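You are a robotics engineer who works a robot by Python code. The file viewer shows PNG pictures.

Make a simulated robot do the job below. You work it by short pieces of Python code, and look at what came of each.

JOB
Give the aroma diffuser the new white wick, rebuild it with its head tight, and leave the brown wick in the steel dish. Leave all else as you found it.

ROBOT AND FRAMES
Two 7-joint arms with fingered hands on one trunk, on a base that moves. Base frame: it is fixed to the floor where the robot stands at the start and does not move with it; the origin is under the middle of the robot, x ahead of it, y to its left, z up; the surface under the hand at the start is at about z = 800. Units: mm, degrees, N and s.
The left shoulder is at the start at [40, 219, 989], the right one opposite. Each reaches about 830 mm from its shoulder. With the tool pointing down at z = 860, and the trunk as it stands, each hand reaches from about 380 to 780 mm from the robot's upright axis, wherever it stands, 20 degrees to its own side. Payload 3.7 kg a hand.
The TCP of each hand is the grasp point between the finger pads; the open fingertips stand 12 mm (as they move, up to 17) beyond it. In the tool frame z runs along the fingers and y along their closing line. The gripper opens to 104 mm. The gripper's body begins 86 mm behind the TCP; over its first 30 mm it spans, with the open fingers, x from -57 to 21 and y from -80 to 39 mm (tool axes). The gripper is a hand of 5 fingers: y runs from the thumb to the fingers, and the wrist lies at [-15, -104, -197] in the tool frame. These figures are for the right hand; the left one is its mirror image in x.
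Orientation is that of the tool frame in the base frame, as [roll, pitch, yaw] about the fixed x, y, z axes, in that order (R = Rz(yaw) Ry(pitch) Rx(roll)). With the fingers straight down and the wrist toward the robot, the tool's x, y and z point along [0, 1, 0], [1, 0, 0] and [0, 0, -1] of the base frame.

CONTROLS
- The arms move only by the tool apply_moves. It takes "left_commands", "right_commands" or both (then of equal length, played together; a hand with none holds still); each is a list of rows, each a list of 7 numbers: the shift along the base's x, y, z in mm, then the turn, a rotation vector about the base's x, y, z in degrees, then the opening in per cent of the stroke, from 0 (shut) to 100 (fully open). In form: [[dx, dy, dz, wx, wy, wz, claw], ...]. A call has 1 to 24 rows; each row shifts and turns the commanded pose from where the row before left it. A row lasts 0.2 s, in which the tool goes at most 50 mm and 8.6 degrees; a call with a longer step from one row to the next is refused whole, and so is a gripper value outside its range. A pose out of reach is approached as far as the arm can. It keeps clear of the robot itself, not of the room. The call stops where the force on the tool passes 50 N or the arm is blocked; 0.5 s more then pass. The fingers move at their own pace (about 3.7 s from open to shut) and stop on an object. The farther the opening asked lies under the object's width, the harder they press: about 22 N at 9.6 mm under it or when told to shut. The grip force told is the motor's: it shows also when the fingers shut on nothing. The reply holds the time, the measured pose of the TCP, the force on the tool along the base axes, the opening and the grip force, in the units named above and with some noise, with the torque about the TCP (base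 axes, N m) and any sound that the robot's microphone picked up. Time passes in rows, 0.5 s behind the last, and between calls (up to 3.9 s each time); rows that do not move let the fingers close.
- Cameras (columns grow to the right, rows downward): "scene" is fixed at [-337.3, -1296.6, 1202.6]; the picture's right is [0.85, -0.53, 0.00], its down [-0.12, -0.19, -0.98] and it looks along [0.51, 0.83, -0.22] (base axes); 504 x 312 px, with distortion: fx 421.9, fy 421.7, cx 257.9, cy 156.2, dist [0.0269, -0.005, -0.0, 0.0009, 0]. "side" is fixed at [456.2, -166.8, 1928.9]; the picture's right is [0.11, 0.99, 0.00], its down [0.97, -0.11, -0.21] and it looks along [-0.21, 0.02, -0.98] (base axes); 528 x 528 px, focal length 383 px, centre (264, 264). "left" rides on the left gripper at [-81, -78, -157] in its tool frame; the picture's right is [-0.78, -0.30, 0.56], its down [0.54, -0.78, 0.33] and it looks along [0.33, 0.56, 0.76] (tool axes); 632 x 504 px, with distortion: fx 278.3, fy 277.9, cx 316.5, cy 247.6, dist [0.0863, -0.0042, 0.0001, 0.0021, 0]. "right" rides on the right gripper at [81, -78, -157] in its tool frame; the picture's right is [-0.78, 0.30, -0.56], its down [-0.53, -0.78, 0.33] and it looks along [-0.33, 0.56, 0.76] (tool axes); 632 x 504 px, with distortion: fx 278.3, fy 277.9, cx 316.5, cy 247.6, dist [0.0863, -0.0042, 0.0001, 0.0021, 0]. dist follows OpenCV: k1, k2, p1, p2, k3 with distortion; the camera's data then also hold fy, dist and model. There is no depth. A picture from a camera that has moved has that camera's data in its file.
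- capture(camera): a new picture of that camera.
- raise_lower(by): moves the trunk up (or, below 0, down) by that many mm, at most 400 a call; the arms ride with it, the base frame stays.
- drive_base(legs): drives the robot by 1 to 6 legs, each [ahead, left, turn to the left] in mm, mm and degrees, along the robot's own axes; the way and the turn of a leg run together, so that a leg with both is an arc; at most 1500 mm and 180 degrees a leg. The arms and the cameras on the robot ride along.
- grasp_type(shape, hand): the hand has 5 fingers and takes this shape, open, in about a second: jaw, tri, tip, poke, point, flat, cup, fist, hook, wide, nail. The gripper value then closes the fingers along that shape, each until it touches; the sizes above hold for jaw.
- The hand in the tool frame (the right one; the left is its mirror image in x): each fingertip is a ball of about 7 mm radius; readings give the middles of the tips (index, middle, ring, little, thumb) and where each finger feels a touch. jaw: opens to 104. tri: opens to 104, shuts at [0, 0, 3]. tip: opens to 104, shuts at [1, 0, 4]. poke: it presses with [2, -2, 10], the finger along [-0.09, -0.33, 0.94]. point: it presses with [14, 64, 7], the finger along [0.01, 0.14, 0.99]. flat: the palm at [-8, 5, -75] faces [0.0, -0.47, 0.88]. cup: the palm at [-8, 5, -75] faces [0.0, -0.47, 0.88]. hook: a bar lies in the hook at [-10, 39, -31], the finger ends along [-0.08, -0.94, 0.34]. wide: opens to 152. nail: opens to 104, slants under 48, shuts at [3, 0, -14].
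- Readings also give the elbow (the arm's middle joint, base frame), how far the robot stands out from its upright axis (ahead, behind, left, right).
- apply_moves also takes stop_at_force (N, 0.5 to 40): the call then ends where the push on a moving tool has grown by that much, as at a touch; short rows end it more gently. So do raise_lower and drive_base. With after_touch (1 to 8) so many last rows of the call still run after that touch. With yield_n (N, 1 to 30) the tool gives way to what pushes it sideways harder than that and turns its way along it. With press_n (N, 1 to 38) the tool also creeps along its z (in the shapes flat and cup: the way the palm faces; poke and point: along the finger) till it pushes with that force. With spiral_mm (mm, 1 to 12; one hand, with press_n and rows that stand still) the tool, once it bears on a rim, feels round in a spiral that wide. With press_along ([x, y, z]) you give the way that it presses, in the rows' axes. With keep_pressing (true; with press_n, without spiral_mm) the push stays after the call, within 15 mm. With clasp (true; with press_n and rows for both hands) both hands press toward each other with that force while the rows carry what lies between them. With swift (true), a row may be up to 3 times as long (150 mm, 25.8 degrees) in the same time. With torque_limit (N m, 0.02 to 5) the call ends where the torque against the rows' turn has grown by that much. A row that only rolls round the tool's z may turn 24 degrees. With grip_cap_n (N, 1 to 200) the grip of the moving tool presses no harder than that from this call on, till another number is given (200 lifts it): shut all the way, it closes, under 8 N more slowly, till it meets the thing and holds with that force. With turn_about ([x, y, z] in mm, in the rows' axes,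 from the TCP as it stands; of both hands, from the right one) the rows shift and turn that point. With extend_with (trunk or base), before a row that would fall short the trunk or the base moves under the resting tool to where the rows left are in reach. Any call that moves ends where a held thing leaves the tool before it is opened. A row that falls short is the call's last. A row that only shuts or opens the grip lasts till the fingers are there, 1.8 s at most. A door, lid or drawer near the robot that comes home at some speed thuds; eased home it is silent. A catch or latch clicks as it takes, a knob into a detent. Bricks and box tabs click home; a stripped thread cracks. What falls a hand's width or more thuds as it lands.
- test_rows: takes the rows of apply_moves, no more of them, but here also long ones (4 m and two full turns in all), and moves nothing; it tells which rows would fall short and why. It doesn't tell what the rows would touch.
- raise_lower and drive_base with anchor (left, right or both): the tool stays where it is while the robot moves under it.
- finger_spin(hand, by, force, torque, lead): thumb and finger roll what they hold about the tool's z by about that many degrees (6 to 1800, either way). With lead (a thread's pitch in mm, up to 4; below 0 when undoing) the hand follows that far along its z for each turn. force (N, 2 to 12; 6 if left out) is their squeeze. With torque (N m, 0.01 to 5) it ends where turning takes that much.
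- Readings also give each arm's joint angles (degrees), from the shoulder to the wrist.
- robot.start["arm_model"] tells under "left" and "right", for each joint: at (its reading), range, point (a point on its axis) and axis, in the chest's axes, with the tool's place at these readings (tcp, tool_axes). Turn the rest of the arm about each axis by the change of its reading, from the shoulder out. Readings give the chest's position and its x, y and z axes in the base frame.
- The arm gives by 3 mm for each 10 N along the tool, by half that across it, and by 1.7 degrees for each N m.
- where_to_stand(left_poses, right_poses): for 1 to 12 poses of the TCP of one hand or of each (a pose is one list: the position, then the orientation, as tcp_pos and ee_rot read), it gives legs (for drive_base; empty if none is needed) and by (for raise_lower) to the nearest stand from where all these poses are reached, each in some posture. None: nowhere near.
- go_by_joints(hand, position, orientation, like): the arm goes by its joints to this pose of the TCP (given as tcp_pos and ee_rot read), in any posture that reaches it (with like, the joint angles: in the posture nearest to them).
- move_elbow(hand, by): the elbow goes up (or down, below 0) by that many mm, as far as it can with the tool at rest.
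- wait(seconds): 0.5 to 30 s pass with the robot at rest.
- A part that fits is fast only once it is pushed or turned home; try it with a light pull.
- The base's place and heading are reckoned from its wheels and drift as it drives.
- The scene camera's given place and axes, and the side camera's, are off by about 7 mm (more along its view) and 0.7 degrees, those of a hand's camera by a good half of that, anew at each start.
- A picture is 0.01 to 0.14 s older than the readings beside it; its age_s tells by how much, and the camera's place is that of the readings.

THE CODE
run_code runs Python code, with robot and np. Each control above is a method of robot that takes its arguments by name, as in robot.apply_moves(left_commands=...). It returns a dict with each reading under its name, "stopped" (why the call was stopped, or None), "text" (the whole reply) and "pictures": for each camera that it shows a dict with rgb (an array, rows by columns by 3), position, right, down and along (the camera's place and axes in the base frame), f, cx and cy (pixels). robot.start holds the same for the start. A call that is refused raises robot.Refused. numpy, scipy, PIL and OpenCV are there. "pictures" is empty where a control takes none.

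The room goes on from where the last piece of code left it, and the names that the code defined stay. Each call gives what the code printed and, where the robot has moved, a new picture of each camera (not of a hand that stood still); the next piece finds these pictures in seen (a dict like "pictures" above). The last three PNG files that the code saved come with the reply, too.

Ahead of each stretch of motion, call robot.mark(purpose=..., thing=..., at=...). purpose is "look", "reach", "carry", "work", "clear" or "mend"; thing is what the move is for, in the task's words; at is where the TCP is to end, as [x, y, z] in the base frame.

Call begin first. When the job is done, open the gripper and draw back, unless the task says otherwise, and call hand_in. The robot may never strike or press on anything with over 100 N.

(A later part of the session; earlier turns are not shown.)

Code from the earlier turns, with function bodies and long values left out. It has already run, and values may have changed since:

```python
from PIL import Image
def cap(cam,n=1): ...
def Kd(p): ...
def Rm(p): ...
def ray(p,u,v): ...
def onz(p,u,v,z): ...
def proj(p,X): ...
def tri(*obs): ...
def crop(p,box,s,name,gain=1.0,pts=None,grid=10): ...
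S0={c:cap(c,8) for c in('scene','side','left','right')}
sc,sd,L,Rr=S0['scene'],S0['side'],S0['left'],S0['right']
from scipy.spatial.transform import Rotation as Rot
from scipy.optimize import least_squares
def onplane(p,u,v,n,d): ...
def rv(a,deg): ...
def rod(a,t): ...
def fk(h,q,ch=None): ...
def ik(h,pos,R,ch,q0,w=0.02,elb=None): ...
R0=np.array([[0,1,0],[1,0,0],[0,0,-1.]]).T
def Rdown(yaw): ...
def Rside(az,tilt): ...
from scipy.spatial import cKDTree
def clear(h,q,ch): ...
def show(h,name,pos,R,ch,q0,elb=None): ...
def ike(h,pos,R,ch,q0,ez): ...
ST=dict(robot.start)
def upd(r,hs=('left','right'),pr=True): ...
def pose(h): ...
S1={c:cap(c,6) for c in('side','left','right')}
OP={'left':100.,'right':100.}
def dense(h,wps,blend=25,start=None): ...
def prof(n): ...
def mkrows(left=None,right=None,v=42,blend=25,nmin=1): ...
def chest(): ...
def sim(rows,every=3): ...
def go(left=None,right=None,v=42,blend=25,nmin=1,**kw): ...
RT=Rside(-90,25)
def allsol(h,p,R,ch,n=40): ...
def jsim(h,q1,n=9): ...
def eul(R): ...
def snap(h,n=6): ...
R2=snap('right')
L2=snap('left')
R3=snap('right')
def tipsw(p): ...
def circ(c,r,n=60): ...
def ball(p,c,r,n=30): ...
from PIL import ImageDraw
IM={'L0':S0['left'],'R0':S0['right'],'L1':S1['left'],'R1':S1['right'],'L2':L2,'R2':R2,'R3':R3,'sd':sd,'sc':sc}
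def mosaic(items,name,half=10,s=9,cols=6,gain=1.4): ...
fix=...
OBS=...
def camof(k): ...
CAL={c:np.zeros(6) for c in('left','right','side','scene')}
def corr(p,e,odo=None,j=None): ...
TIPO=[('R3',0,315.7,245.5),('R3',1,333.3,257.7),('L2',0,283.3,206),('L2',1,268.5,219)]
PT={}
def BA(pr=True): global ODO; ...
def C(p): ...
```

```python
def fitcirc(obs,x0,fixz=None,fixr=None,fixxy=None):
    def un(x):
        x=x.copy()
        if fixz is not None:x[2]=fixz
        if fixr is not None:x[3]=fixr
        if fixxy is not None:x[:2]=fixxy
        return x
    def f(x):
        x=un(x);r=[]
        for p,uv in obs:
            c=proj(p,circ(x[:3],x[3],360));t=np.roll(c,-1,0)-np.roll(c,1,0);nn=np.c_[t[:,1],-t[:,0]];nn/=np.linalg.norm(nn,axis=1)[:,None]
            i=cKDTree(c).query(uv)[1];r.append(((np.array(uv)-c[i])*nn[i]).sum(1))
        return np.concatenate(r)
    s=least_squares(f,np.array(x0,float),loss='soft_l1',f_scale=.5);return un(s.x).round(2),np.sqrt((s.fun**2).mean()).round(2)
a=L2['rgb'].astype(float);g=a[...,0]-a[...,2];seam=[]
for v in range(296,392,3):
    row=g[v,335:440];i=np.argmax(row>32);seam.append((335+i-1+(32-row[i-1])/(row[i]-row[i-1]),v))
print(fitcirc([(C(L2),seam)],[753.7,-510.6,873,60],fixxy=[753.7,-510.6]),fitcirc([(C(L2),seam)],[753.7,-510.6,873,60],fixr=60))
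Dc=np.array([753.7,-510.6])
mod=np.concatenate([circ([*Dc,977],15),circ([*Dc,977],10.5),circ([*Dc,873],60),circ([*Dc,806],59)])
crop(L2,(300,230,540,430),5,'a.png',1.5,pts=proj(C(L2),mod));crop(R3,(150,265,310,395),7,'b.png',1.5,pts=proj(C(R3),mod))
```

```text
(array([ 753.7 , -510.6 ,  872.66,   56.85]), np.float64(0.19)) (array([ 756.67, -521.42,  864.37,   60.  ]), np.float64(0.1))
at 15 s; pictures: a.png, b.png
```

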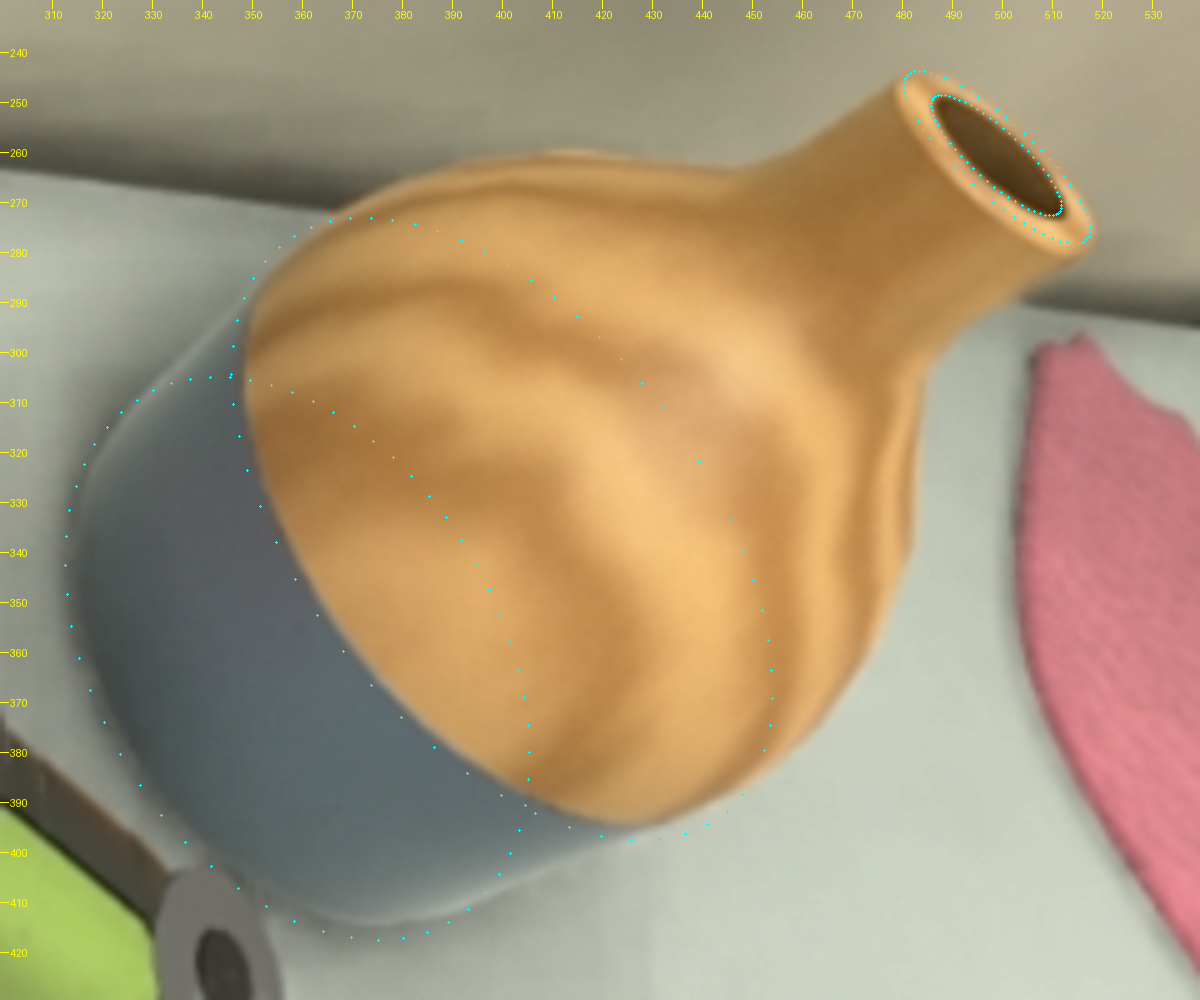

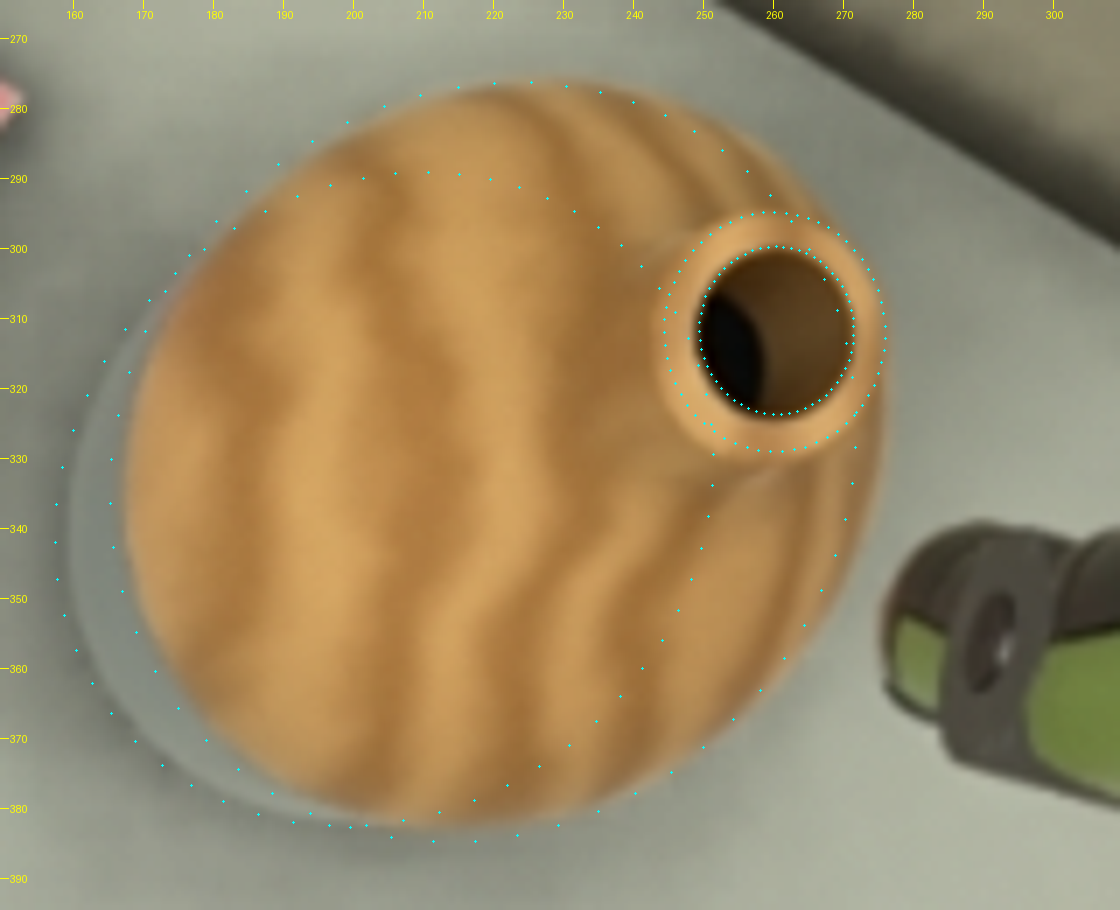

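```python
def touch(r): print({k:v for k,v in r.items() if 'touch' in k or 'sound' in k or 'feel' in k})
T=np.array([754,-512,849.])
robot.mark(purpose='reach',thing='diffuser tank and cover',at=[float(x) for x in T])
r=go(left=[(T-22*RT[:,2],RT,100)],right=[([753.3,-510.6,990],Rdown(-4),55)],v=25);OP['right']=55
if not r['stopped']:
    r=go(left=[(T,RT,100)],right=[([753.3,-510.6,967],Rdown(-4),55)],v=6,stop_at_force=3)
print(r['text'])
```

```text
stopped: None t 17.1 chest [155.5, -350.6, 1217.8] [156.2, -352.7, -7.9]
  left tcp_pos=[750.6, -493.2, 859.3] ee_rot=[-179.9, 65.0, 90.1] force=[-0.1, 0.3, 0.7] moment=[-0.01, -0.04, 0.0] width=151.6 finger_force=0.1 joint angles=[67.6, 16.8, -110.8, 63.9, 120.7, 17.0, 39.3] elbow=[509.4, -102.8, 1095.4]
  right tcp_pos=[751.1, -509.3, 992.3] ee_rot=[-180.0, -0.2, 86.0] force=[-0.3, 0.4, -0.2] moment=[0.0, -0.01, 0.0] width=56.5 finger_force=0.0 joint angles=[91.0, 25.1, -96.8, 83.1, -121.4, 63.9, -116.3] elbow=[439.1, -727.9, 1220.9]
  extra {"left joints allow a turn about the tool's z of": [0.0, 0.0], "right joints allow a turn about the tool's z of": [90.0, -30.0]}
stopped: stopped in row 6 (left hand): the force on the tool changed by as much as was asked; the commanded pose now lies on the row's line, as far along as the tool got t 19.0 chest [155.3, -350.3, 1219.8] [156.2, -352.7, -7.9]
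  left tcp_pos=[754.7, -509.6, 848.2] ee_rot=[-179.9, 64.9, 90.1] force=[-1.5, 1.0, 0.4] moment=[-0.03, -0.03, 0.01] width=151.6 finger_force=0.1 joint angles=[65.5, 12.9, -109.4, 57.9, 115.5, 15.8, 43.7] elbow=[504.4, -124.3, 1084.6]
  right tcp_pos=[752.9, -511.8, 968.4] ee_rot=[-180.0, -0.2, 86.0] force=[0.8, -0.6, -0.4] moment=[-0.03, 0.0, 0.0] width=56.5 finger_force=0.1 joint angles=[88.7, 24.8, -97.7, 81.8, -123.3, 61.7, -115.7] elbow=[442.0, -729.0, 1210.3]
  extra {'left_touch': [None, None, None, None, [0.2, -47.3, -36.8]], "left joints allow a turn about the tool's z of": [0.0, 0.0], "right joints allow a turn about the tool's z of": [90.0, -30.0], 'stopped in row 6 (left hand)': "the force on the tool changed by as much as was asked; the commanded pose now lies on the row's line, as far along as the tool got"}
clock: 19.0
left_tcp_pos: [754.7, -509.6, 848.2]
left_ee_rot: [-179.9, 64.9, 90.1]
left_force: [-1.5, 1.0, 0.4]
left_moment: [-0.03, -0.03, 0.01]
left_width: 151.6
left_finger_force: 0.1
left_shape: wide
left_fingertips: [[-6.2, 82.9, -15.1], [11.6, 84.4, -13.5], [28.4, 84.6, -16.5], [45.5, 76.7, -35.4], [0.0, -83.7, -14.6]]
left_touch: [-, -, -, -, [0.2, -47.3, -36.8]]
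left_joint angles: [65.5, 12.9, -109.4, 57.9, 115.5, 15.8, 43.7]
left_elbow: [504.4, -124.3, 1084.6]
right_tcp_pos: [752.9, -511.8, 968.4]
right_ee_rot: [-180.0, -0.2, 86.0]
right_force: [0.8, -0.6, -0.4]
right_moment: [-0.03, 0.0, 0.0]
right_width: 56.5
right_finger_force: 0.1
right_shape: tri
right_fingertips: [[8.9, 36.2, 4.1], [-9.4, 35.2, 3.5], [-24.8, -7.3, -56.6], [-35.7, -7.9, -61.7], [0.0, -36.7, 3.5]]
right_joint angles: [88.7, 24.8, -97.7, 81.8, -123.3, 61.7, -115.7]
right_elbow: [442.0, -729.0, 1210.3]
left joints allow a turn about the tool's z of: [0.0, 0.0]
right joints allow a turn about the tool's z of: [90.0, -30.0]
trunk travel left (down, up): [-457.0, 15.0]
robot x, y, heading: [156.2, -352.7, -7.9]
stands out: [712.0, 300.0, 349.0, 404.0]
chest position: [155.3, -350.3, 1219.8]
chest axes: [[0.991, -0.1337, -0.0035], [0.1337, 0.991, 0.0001], [0.0034, -0.0006, 1.0]]
stopped in row 6 (left hand): the force on the tool changed by as much as was asked; the commanded pose now lies on the row's line, as far along as the tool got
at 19 s; pictures: scene, right, left, side
```

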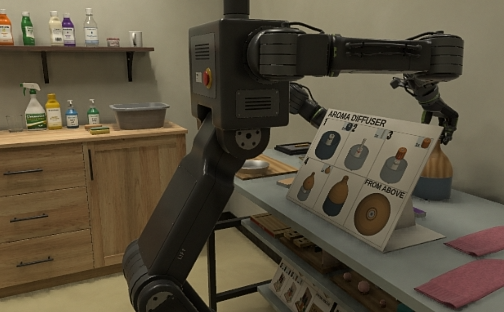

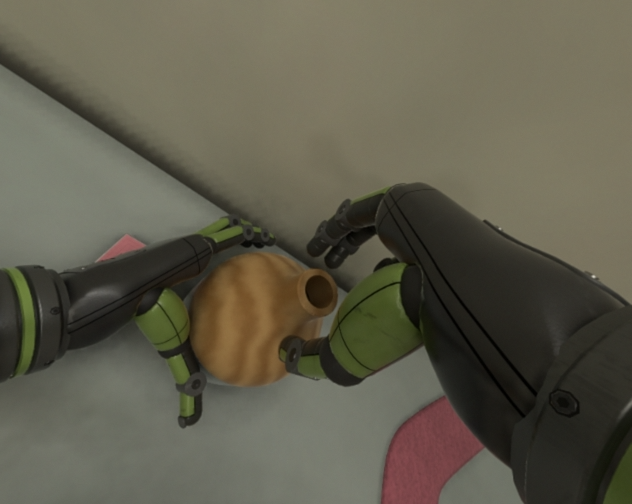

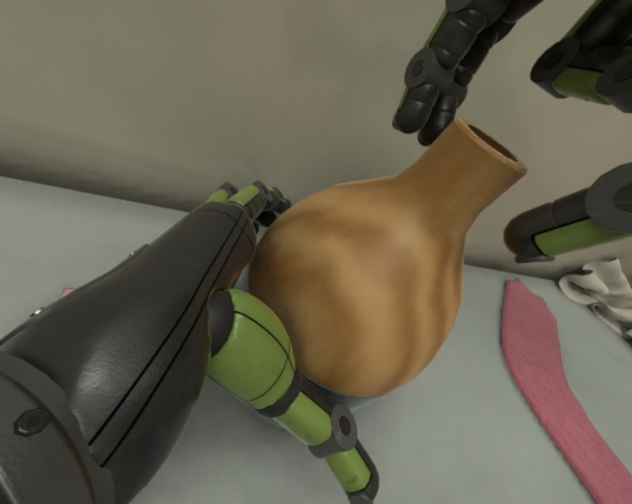

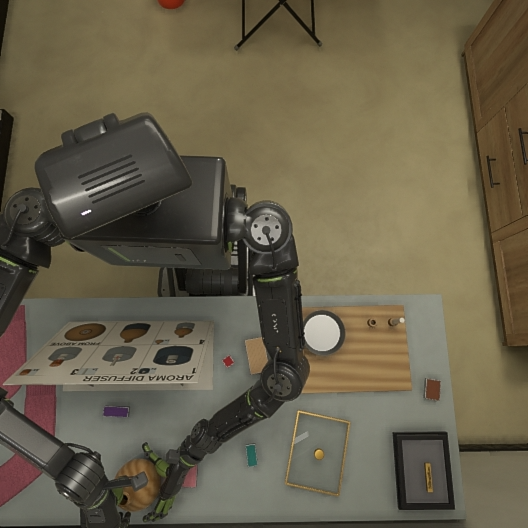

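```python
L4=snap('left');R4=snap('right');IM['L4']=L4;IM['R4']=R4
mod=np.concatenate([circ([*Dc,977],15),circ([*Dc,977],10.5),circ([*Dc,872.6],57)])
crop(L4,(240,100,560,504),3,'a.png',1.7,pts=proj(C(L4),mod),grid=20);crop(R4,(120,200,360,440),5,'b.png',1.8,pts=proj(C(R4),mod),grid=20)
crop(S0['left'],(200,190,390,440),5,'c.png',1.8)
def toolpt(p,u,v,x,ps=None):
    t,R=(p['tcp'],p['R']) if ps is None else ps
    return (R.T@(onplane(corr(p,CAL['left']),u,v,R[:,0],t@R[:,0]+x)-t)).round(1)
ps0=(np.array(robot.start['left_tcp_pos']),R0)
print(toolpt(L2,344,425,-9),toolpt(S0['left'],347,388,-9,ps0))
```

```text
[ -9.  -65.5 -29.4] [ -9.  -50.5 -20.3]
at 19 s; pictures: a.png, b.png, c.png
```

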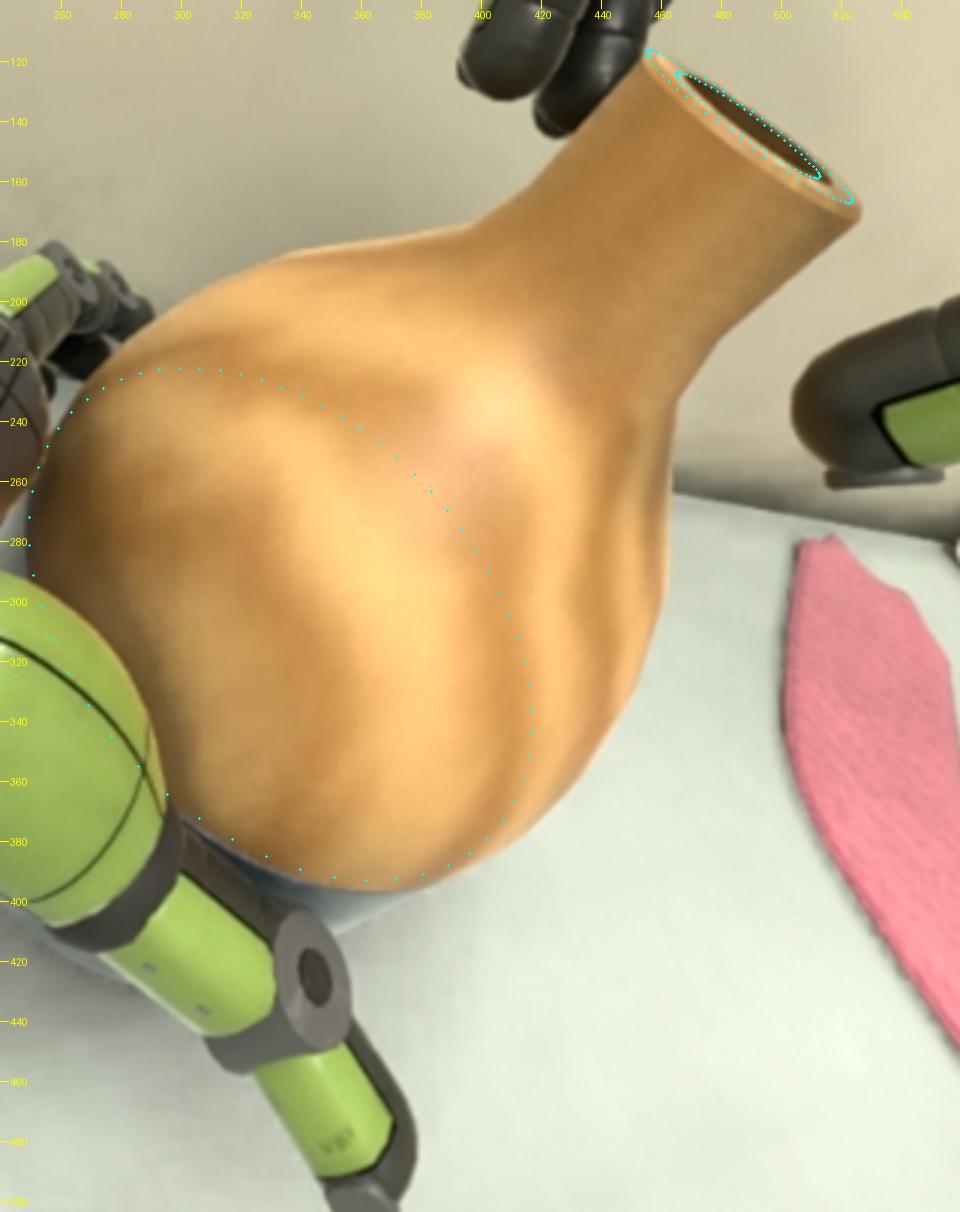

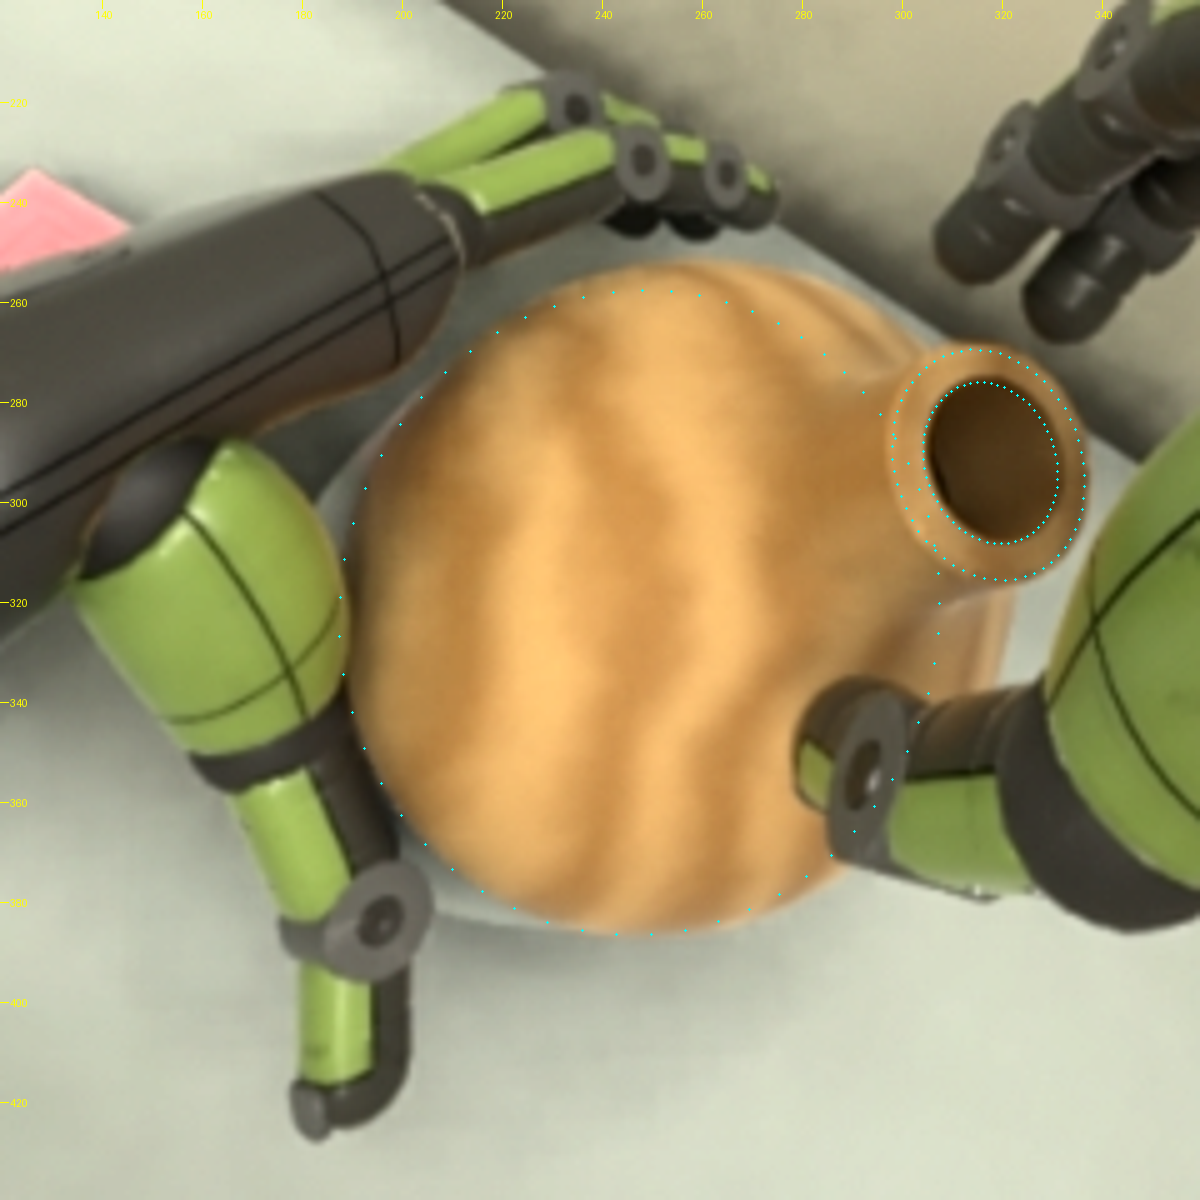

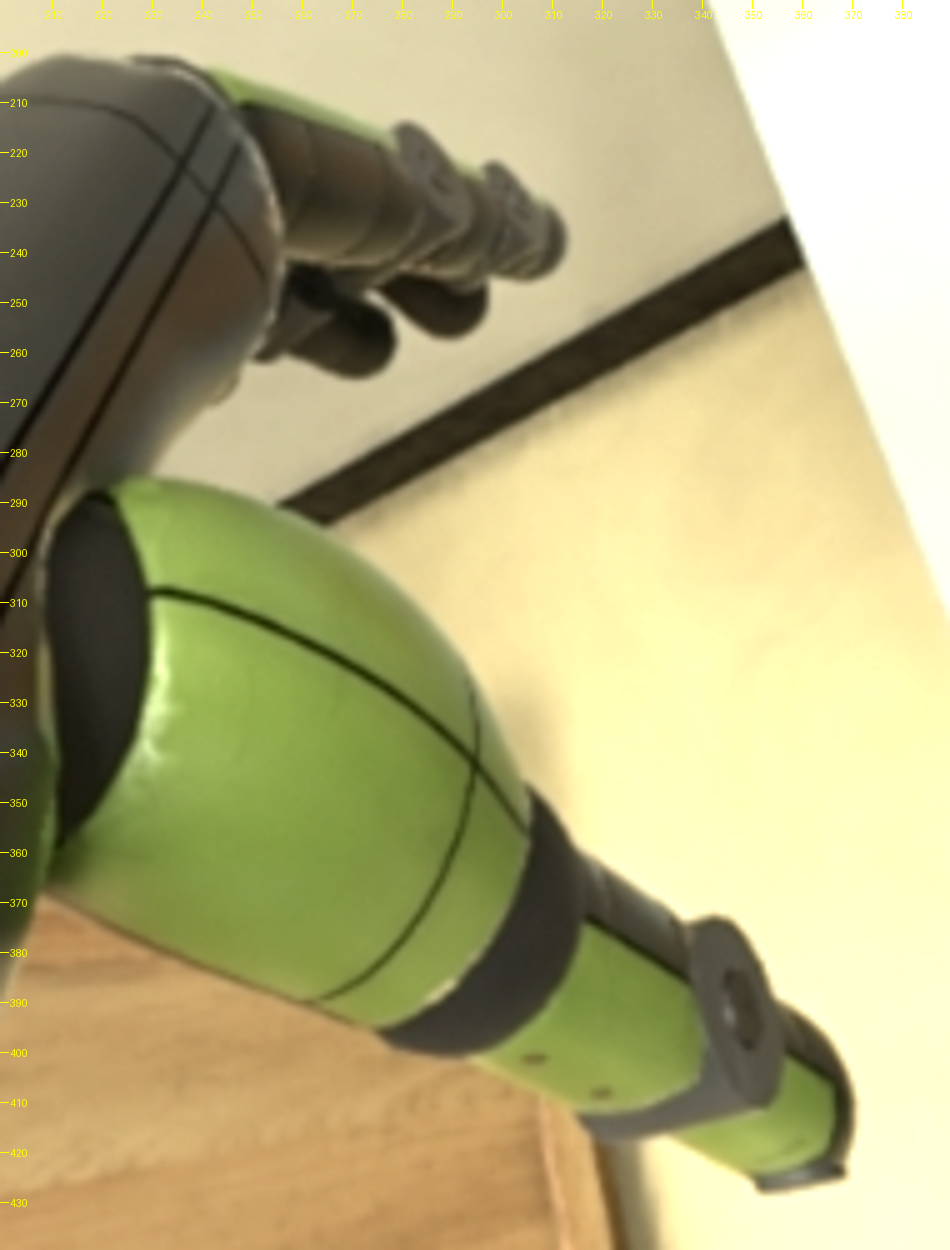

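```python
robot.mark(purpose='work',thing='diffuser tank (hold)',at=[746.5,-509,848])
Z=[0,0,0,0,0,0]
r=upd(robot.apply_moves(left_commands=[[-3,.5,0,0,0,0,96],[-3,0,0,0,0,0,91],[-2.3,0,0,0,0,0,87],Z+[82],Z+[76],Z+[76],Z+[76]],grip_cap_n=15));OP['left']=76
print(ST['left_fingertips'])
L5=snap('left');R5=snap('right');IM['L5']=L5;IM['R5']=R5
crop(L5,(240,100,560,504),3,'a.png',1.7,pts=proj(C(L5),mod),grid=20);crop(R5,(120,200,360,440),5,'b.png',1.8,pts=proj(C(R5),mod),grid=20)
```

```text
stopped: None t 23.2 chest [156.8, -349.3, 1219.5] [156.3, -352.7, -7.9]
  left tcp_pos=[751.7, -505.8, 849.7] ee_rot=[-179.7, 65.1, 90.7] force=[6.9, 2.3, 0.6] moment=[-0.02, 0.06, 0.04] width=117.1 finger_force=4.3 joint angles=[66.3, 14.0, -110.8, 60.7, 120.2, 17.6, 40.0] elbow=[507.7, -118.7, 1088.6]
  right tcp_pos=[753.9, -512.3, 967.9] ee_rot=[-180.0, -0.1, 86.0] force=[-0.1, 0.4, 0.1] moment=[0.05, 0.0, 0.0] width=56.5 finger_force=0.2 joint angles=[88.8, 24.9, -97.7, 82.0, -123.4, 61.8, -115.5] elbow=[438.2, -724.8, 1208.9]
  extra {'left_mean force': [5.18, 1.73, 0.54], 'left_touch': [[-7.7, 52.8, -25.9], [10.2, 58.2, 2.1], None, None, [-1.6, -55.0, 0.1]], 'right_mean force': [0.08, -0.01, -0.08], "left joints allow a turn about the tool's z of": [0.0, 0.0]}
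[[-6.0, 66.9, -0.8], [10.8, 64.9, 0.6], [27.0, 65.9, -2.8], [42.2, 54.1, -16.6], [0.7, -63.1, -2.2]]
at 23 s; pictures: scene, left, side, a.png, b.png
```

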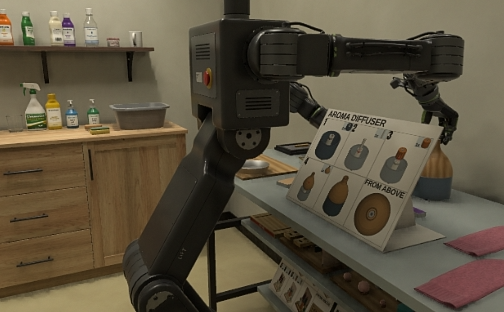

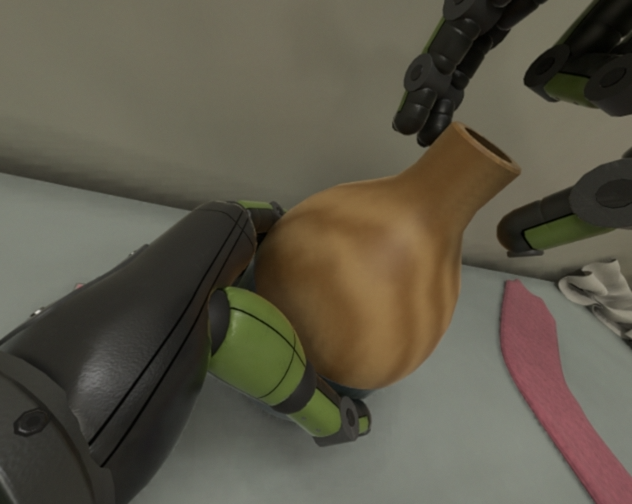

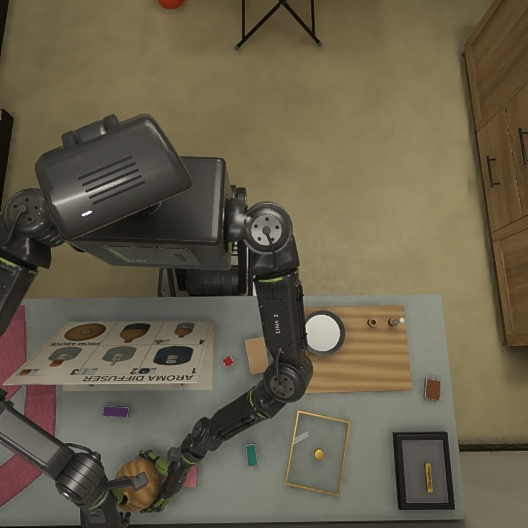

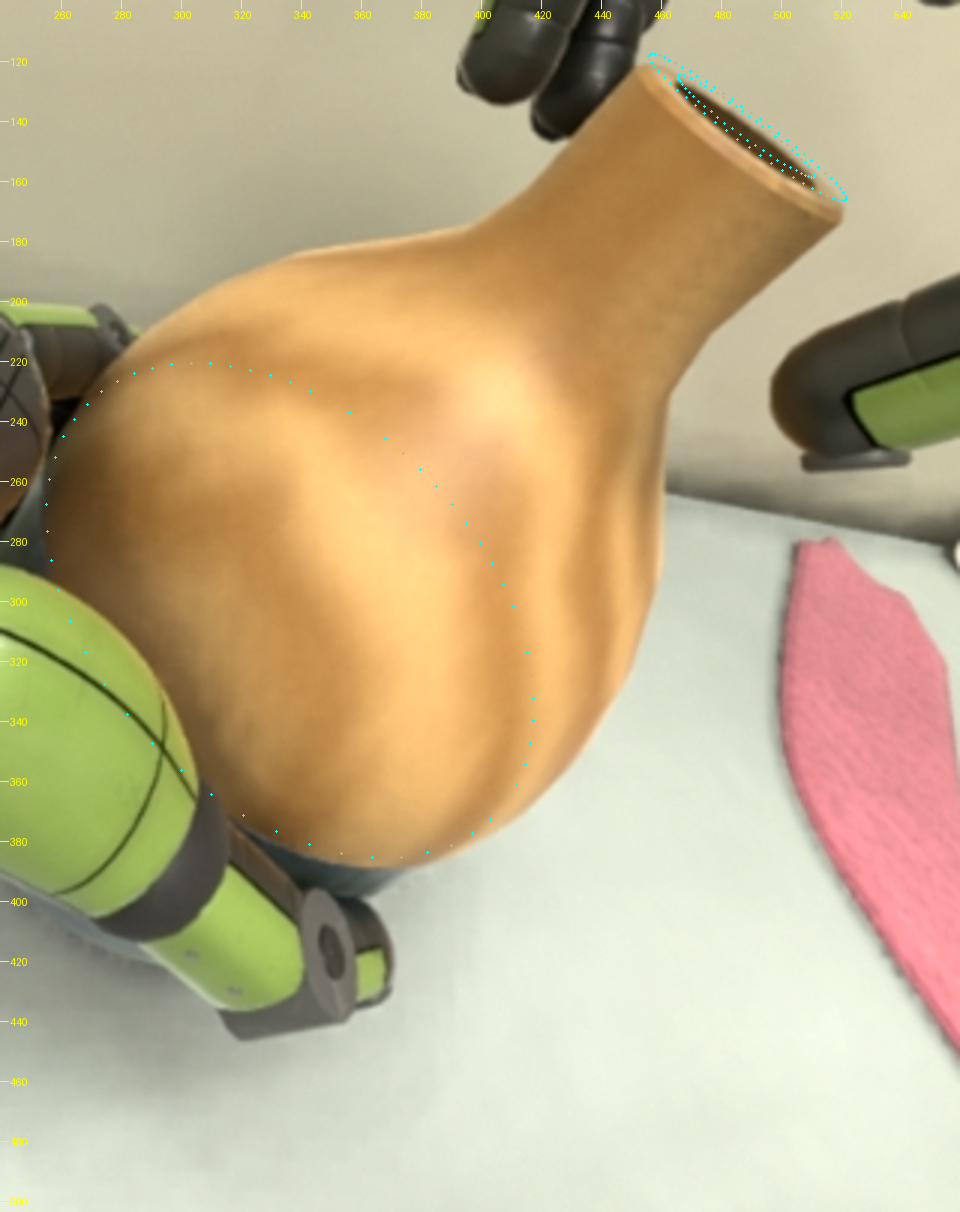

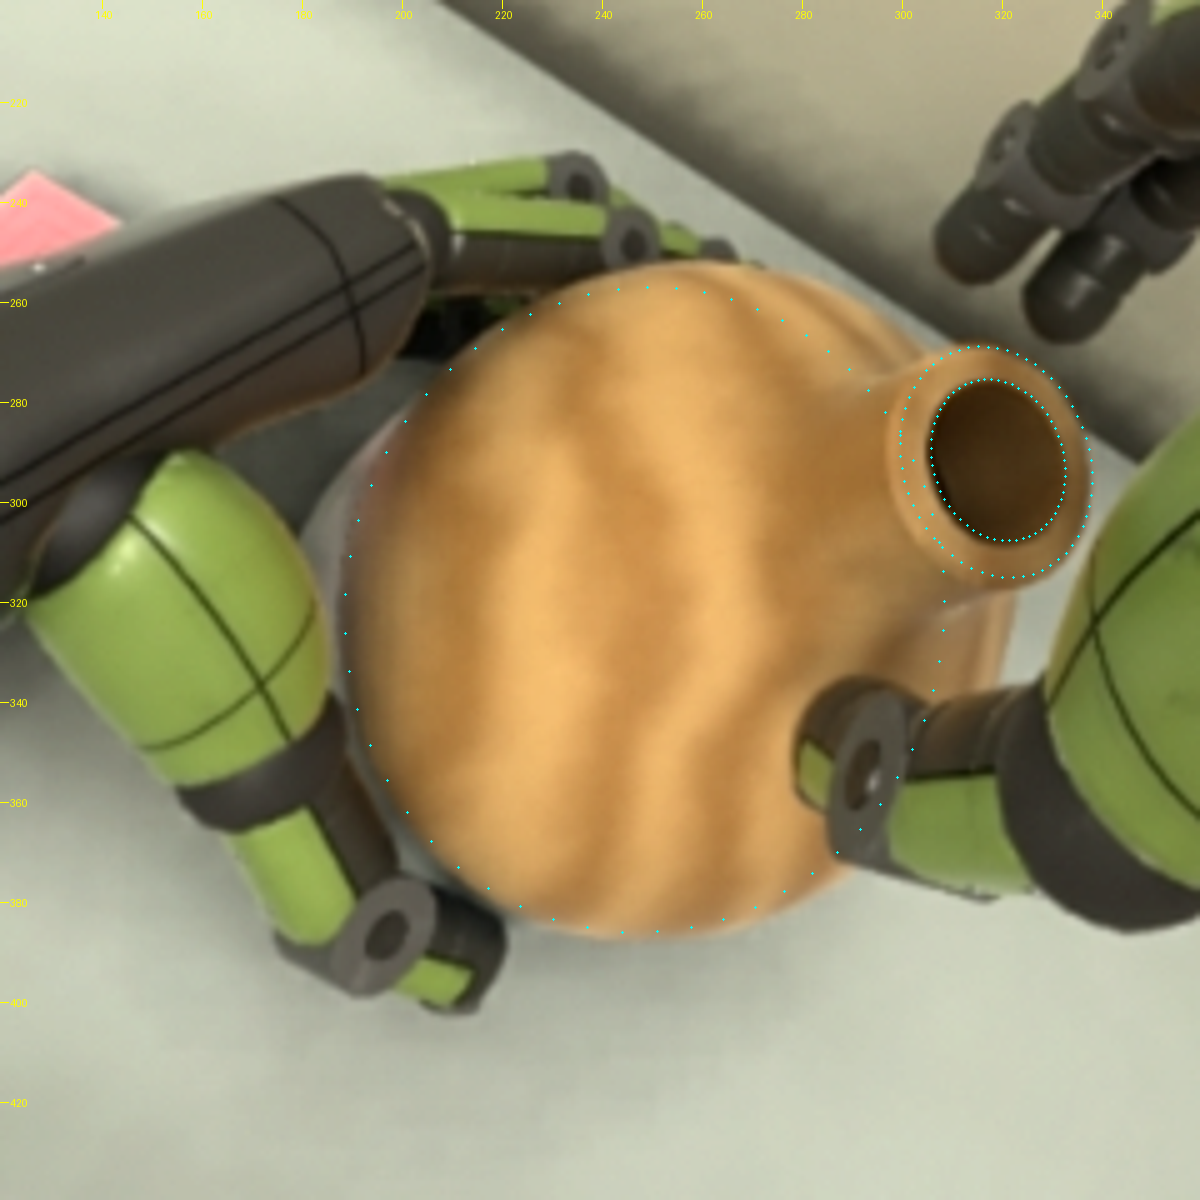

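```python
robot.mark(purpose='reach',thing='diffuser cover',at=[753.5,-511,968])
lc=[[2.5,0,0,0,0,0,74],[2.5,0,0,0,0,0,70]]+[Z+[70]]*7
rc=[[-.3,.6,0,0,0,0,20]]+[Z+[20]]*8
r=upd(robot.apply_moves(left_commands=lc,right_commands=rc,grip_cap_n=14));OP['left']=70;OP['right']=20
print(ST['left_fingertips'],ST['right_fingertips'])
L6=snap('left');R6=snap('right');IM['L6']=L6;IM['R6']=R6
crop(R6,(120,200,360,440),5,'b.png',1.8,pts=proj(C(R6),mod),grid=20)
```

```text
stopped: None t 25.5 chest [155.8, -348.7, 1219.5] [156.3, -352.7, -7.9]
  left tcp_pos=[753.6, -504.6, 851.0] ee_rot=[-179.9, 65.0, 90.3] force=[-3.1, 7.0, 2.9] moment=[-0.03, 0.0, 0.03] width=111.6 finger_force=11.3 joint angles=[65.8, 13.8, -109.7, 59.4, 117.3, 16.3, 42.0] elbow=[506.7, -123.6, 1084.5]
  right tcp_pos=[752.3, -509.5, 968.4] ee_rot=[-180.0, -0.1, 86.0] force=[0.0, -0.1, -0.2] moment=[0.0, -0.01, -0.05] width=27.0 finger_force=9.4 joint angles=[88.6, 24.8, -97.8, 81.7, -123.4, 61.7, -115.6] elbow=[440.1, -726.0, 1211.1]
  extra {'left_mean force': [-2.43, 6.97, 2.57], 'left_touch': [[-9.0, 52.7, -23.0], [11.3, 57.0, 3.5], None, None, [-1.0, -56.6, -2.0]], 'right_mean force': [0.25, -0.1, 0.12], 'right_touch': [[5.9, 14.9, 4.1], [-6.1, 15.2, 4.5], None, None, [-1.3, -15.3, 3.2]], "left joints allow a turn about the tool's z of": [0.0, 0.0], "right joints allow a turn about the tool's z of": [90.0, -30.0]}
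[[-7.1, 65.5, -0.9], [9.7, 62.6, 1.2], [26.6, 65.0, -3.6], [42.9, 56.1, -18.2], [-0.6, -62.6, -0.2]] [[9.3, 18.7, 4.1], [-9.3, 19.6, 4.3], [-24.8, -6.0, -65.8], [-36.4, -6.8, -69.9], [0.2, -21.8, 3.2]]
at 25 s; pictures: scene, right, left, side, b.png
```

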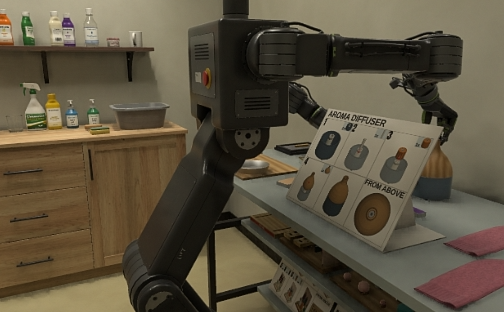

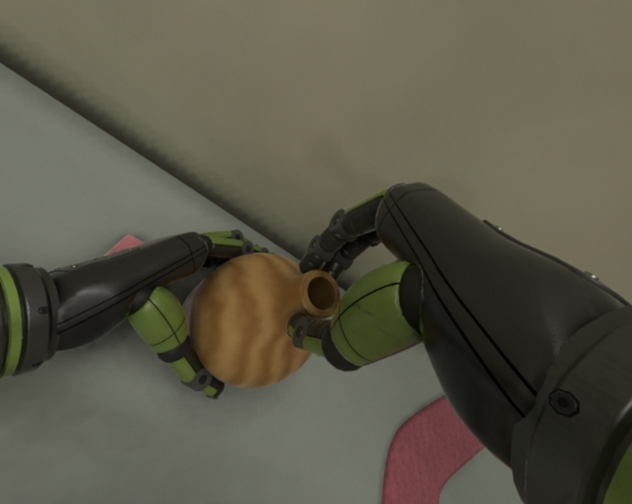

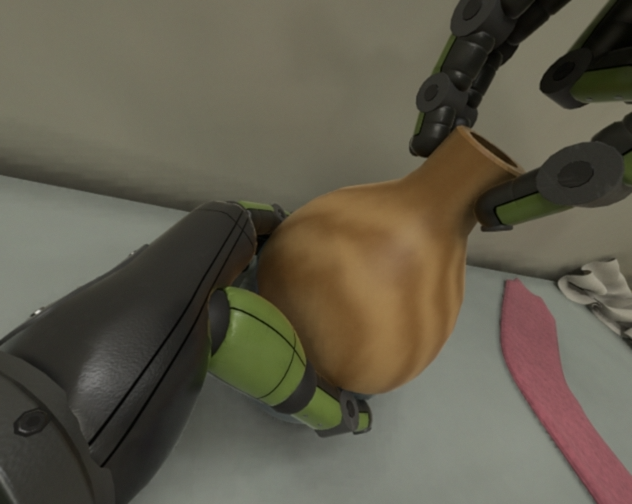

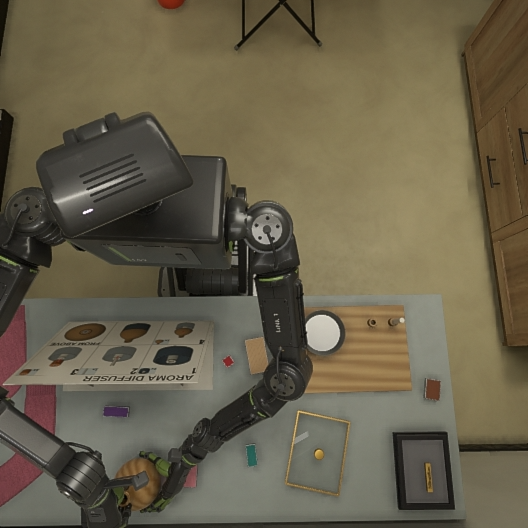

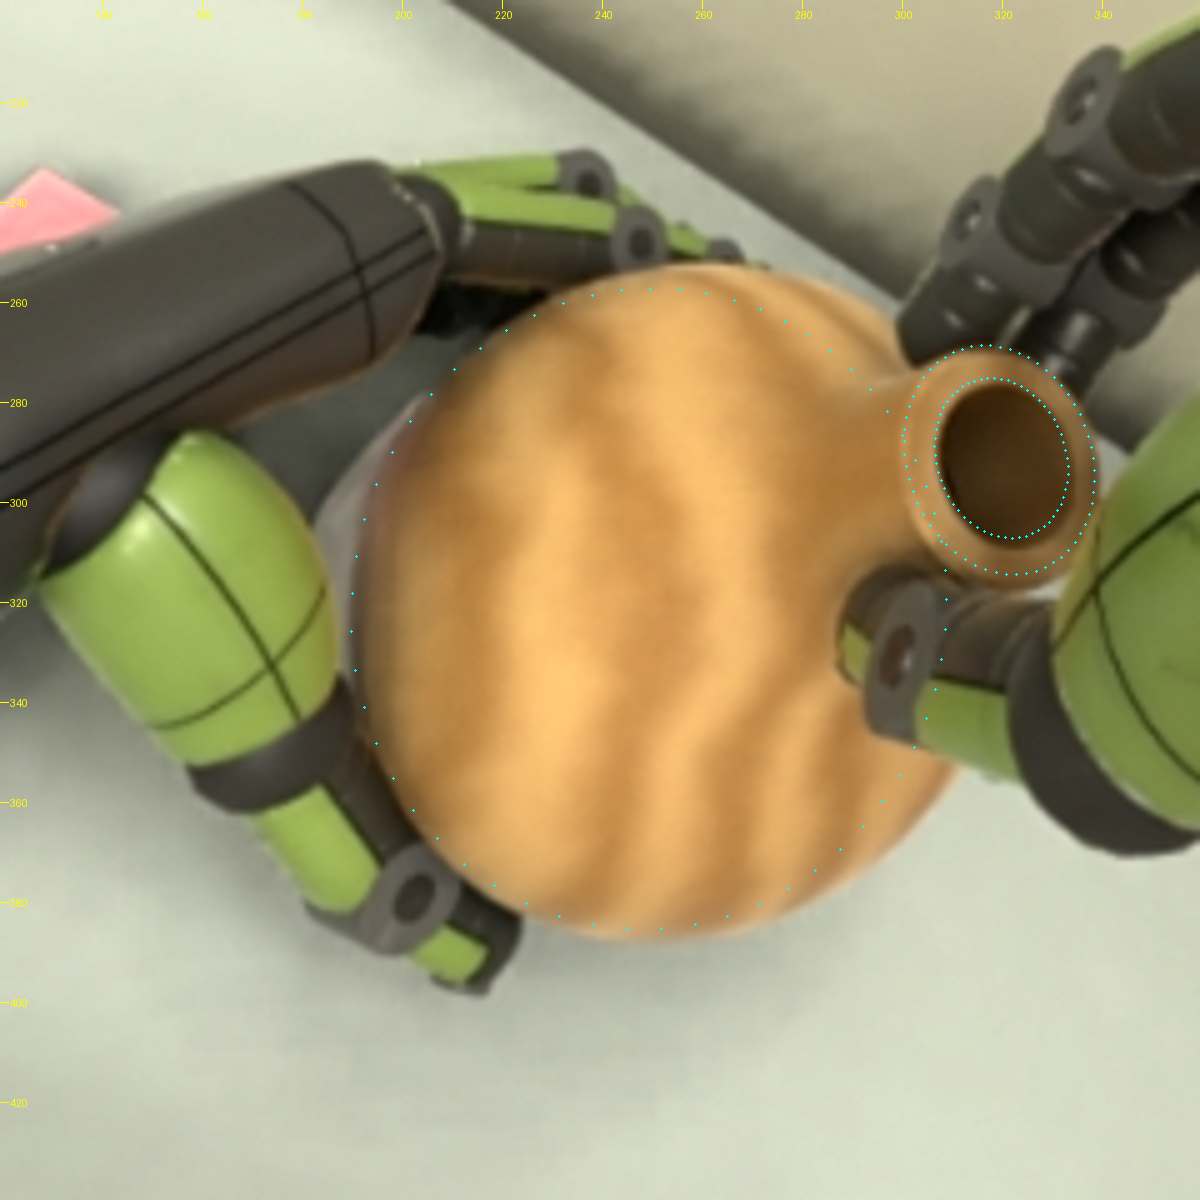

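```python
print([robot.capture(camera='right')['pictures']['right']['position'] for i in range(4)])
robot.mark(purpose='work',thing='diffuser cover (lift off)',at=[753,-511,982])
r=upd(robot.apply_moves(left_commands=[[-.7,3,1,0,0,0,70]]+[Z+[70]]*6,right_commands=[Z+[15]]+[[0,0,d,0,0,0,15] for d in(2,3,4,5,0,0)],stop_at_force=9));OP['right']=15
```

```text
[array([ 681.4, -424.1, 1125.2]), array([ 681.4, -424.1, 1125.2]), array([ 681.4, -424.1, 1125.2]), array([ 681.4, -424.1, 1125.2])]
stopped: None t 27.0 chest [156.0, -350.8, 1219.5] [156.2, -352.7, -7.9]
  left tcp_pos=[752.3, -503.8, 850.4] ee_rot=[-179.2, 65.0, 90.8] force=[0.6, 3.3, -0.4] moment=[-0.08, 0.05, -0.05] width=111.5 finger_force=11.6 joint angles=[66.0, 14.3, -109.8, 60.2, 117.7, 16.3, 41.6] elbow=[506.9, -114.7, 1085.4]
  right tcp_pos=[752.6, -510.9, 983.0] ee_rot=[-180.0, -0.2, 86.0] force=[0.9, 0.1, -0.7] moment=[0.01, -0.04, 0.0] width=25.4 finger_force=14.4 joint angles=[90.1, 25.2, -97.1, 82.5, -122.1, 62.9, -116.3] elbow=[438.4, -726.3, 1217.3]
  extra {'left_mean force': [0.25, 2.61, -0.34], 'left_touch': [[-9.1, 53.1, -22.3], [10.5, 57.8, 3.0], None, None, [-1.7, -54.5, -2.2]], 'right_mean force': [0.05, 0.1, -0.76], 'right_touch': [[6.0, 13.9, 3.6], [-8.1, 14.8, 3.7], None, None, [-1.1, -16.5, 2.3]], "left joints allow a turn about the tool's z of": [0.0, 0.0], "right joints allow a turn about the tool's z of": [90.0, -30.0]}
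at 27 s; pictures: scene, right, side
```

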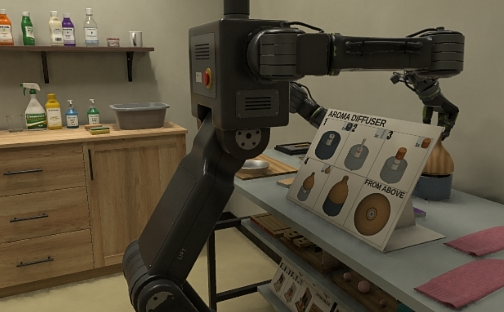

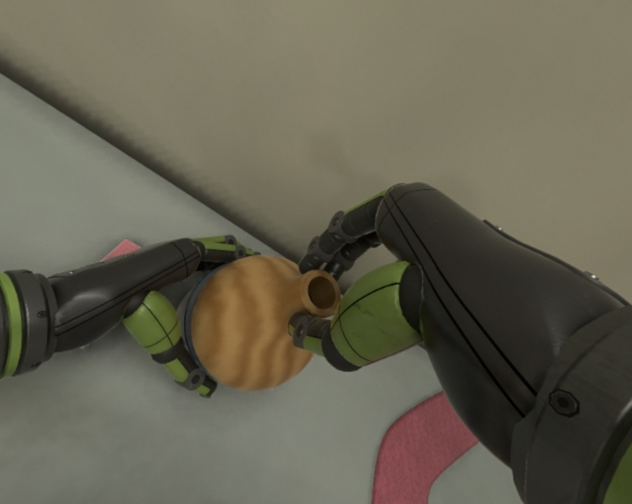

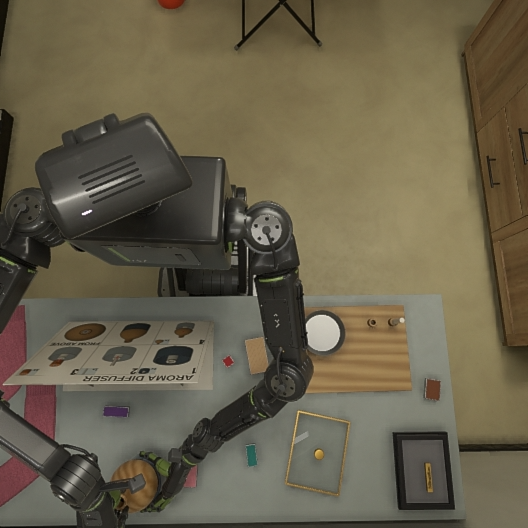

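```python
robot.mark(purpose='carry',thing='diffuser cover',at=[752,-665,899])
r=upd(robot.apply_moves(right_commands=[[0,0,d,0,0,0,15] for d in(8,16,20,20,12)]),['right'])
L7=snap('left');R7=snap('right');IM['L7']=L7;IM['R7']=R7
crop(L7,(200,0,632,504),2,'a.png',1.7,grid=20)
sim(mkrows(right=[([752,-665,1058],None,15),([752,-665,899],None,15)],v=30),2)
print([onz(corr(sd,CAL['side'],ODO),*uv,802).round() for uv in[(55,420),(52,455),(40,472),(20,492),(128,417)]])
```

```text
stopped: None t 28.5 chest [156.2, -350.8, 1219.5] [156.3, -352.7, -7.9]
  right tcp_pos=[752.4, -511.2, 1060.8] ee_rot=[-180.0, -0.1, 86.0] force=[-0.1, -0.1, -1.1] moment=[0.0, -0.03, 0.0] width=25.3 finger_force=13.6 joint angles=[97.1, 25.3, -93.4, 82.5, -114.8, 69.1, -120.9] elbow=[434.9, -728.8, 1253.7]
  extra {'left_touch': [[-7.4, 51.0, -24.1], [10.8, 57.0, 4.0], None, None, [0.7, -55.8, -3.9]], 'right_touch': [[6.9, 14.3, 4.3], [-7.7, 15.3, 3.1], None, None, [-0.3, -15.5, 3.1]], "right joints allow a turn about the tool's z of": [90.0, -30.0]}
right 0 [ 752. -522. 1061.] 0.0 [  97.   26.  -94.   83. -115.   69. -122.] [ 438. -736. 1253.] (np.float64(191.0), 234)
right 2 [ 752. -572. 1060.] 0.0 [  97.   33.  -93.   83. -113.   67. -127.] [ 419. -765. 1250.] (np.float64(189.0), 237)
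right 4 [ 752. -626. 1058.] 0.0 [  96.   39.  -93.   82. -111.   64. -134.] [ 399. -790. 1246.] (np.float64(187.0), 240)
right 6 [ 752. -661. 1038.] 0.0 [  94.   42.  -93.   81. -111.   60. -138.] [ 386. -804. 1235.] (np.float64(175.0), 231)
right 8 [ 752. -665.  987.] 0.0 [  89.   42.  -95.   80. -114.   55. -136.] [ 386. -805. 1213.] (np.float64(142.0), 206)
right 10 [ 752. -665.  932.] 0.0 [  84.   41.  -97.   78. -119.   50. -134.] [ 389. -800. 1189.] (np.float64(107.0), 192)
right 12 [ 752. -665.  899.] 0.0 [  80.   40.  -98.   76. -121.   46. -132.] [ 391. -795. 1174.] (np.float64(85.0), 190)
every row is in reach
right fingertips at the last pose, as now bent (base frame): [[770.0, -657.0, 893.0], [771.0, -676.0, 893.0], [746.0, -689.0, 963.0], [743.0, -701.0, 967.0], [731.0, -663.0, 894.0]]
[array([ 593., -756.,  802.]), array([ 682., -763.,  802.]), array([ 721., -794.,  802.]), array([ 765., -845.,  802.]), array([ 605., -555.,  802.])]
at 28 s; pictures: scene, right, side, a.png
```

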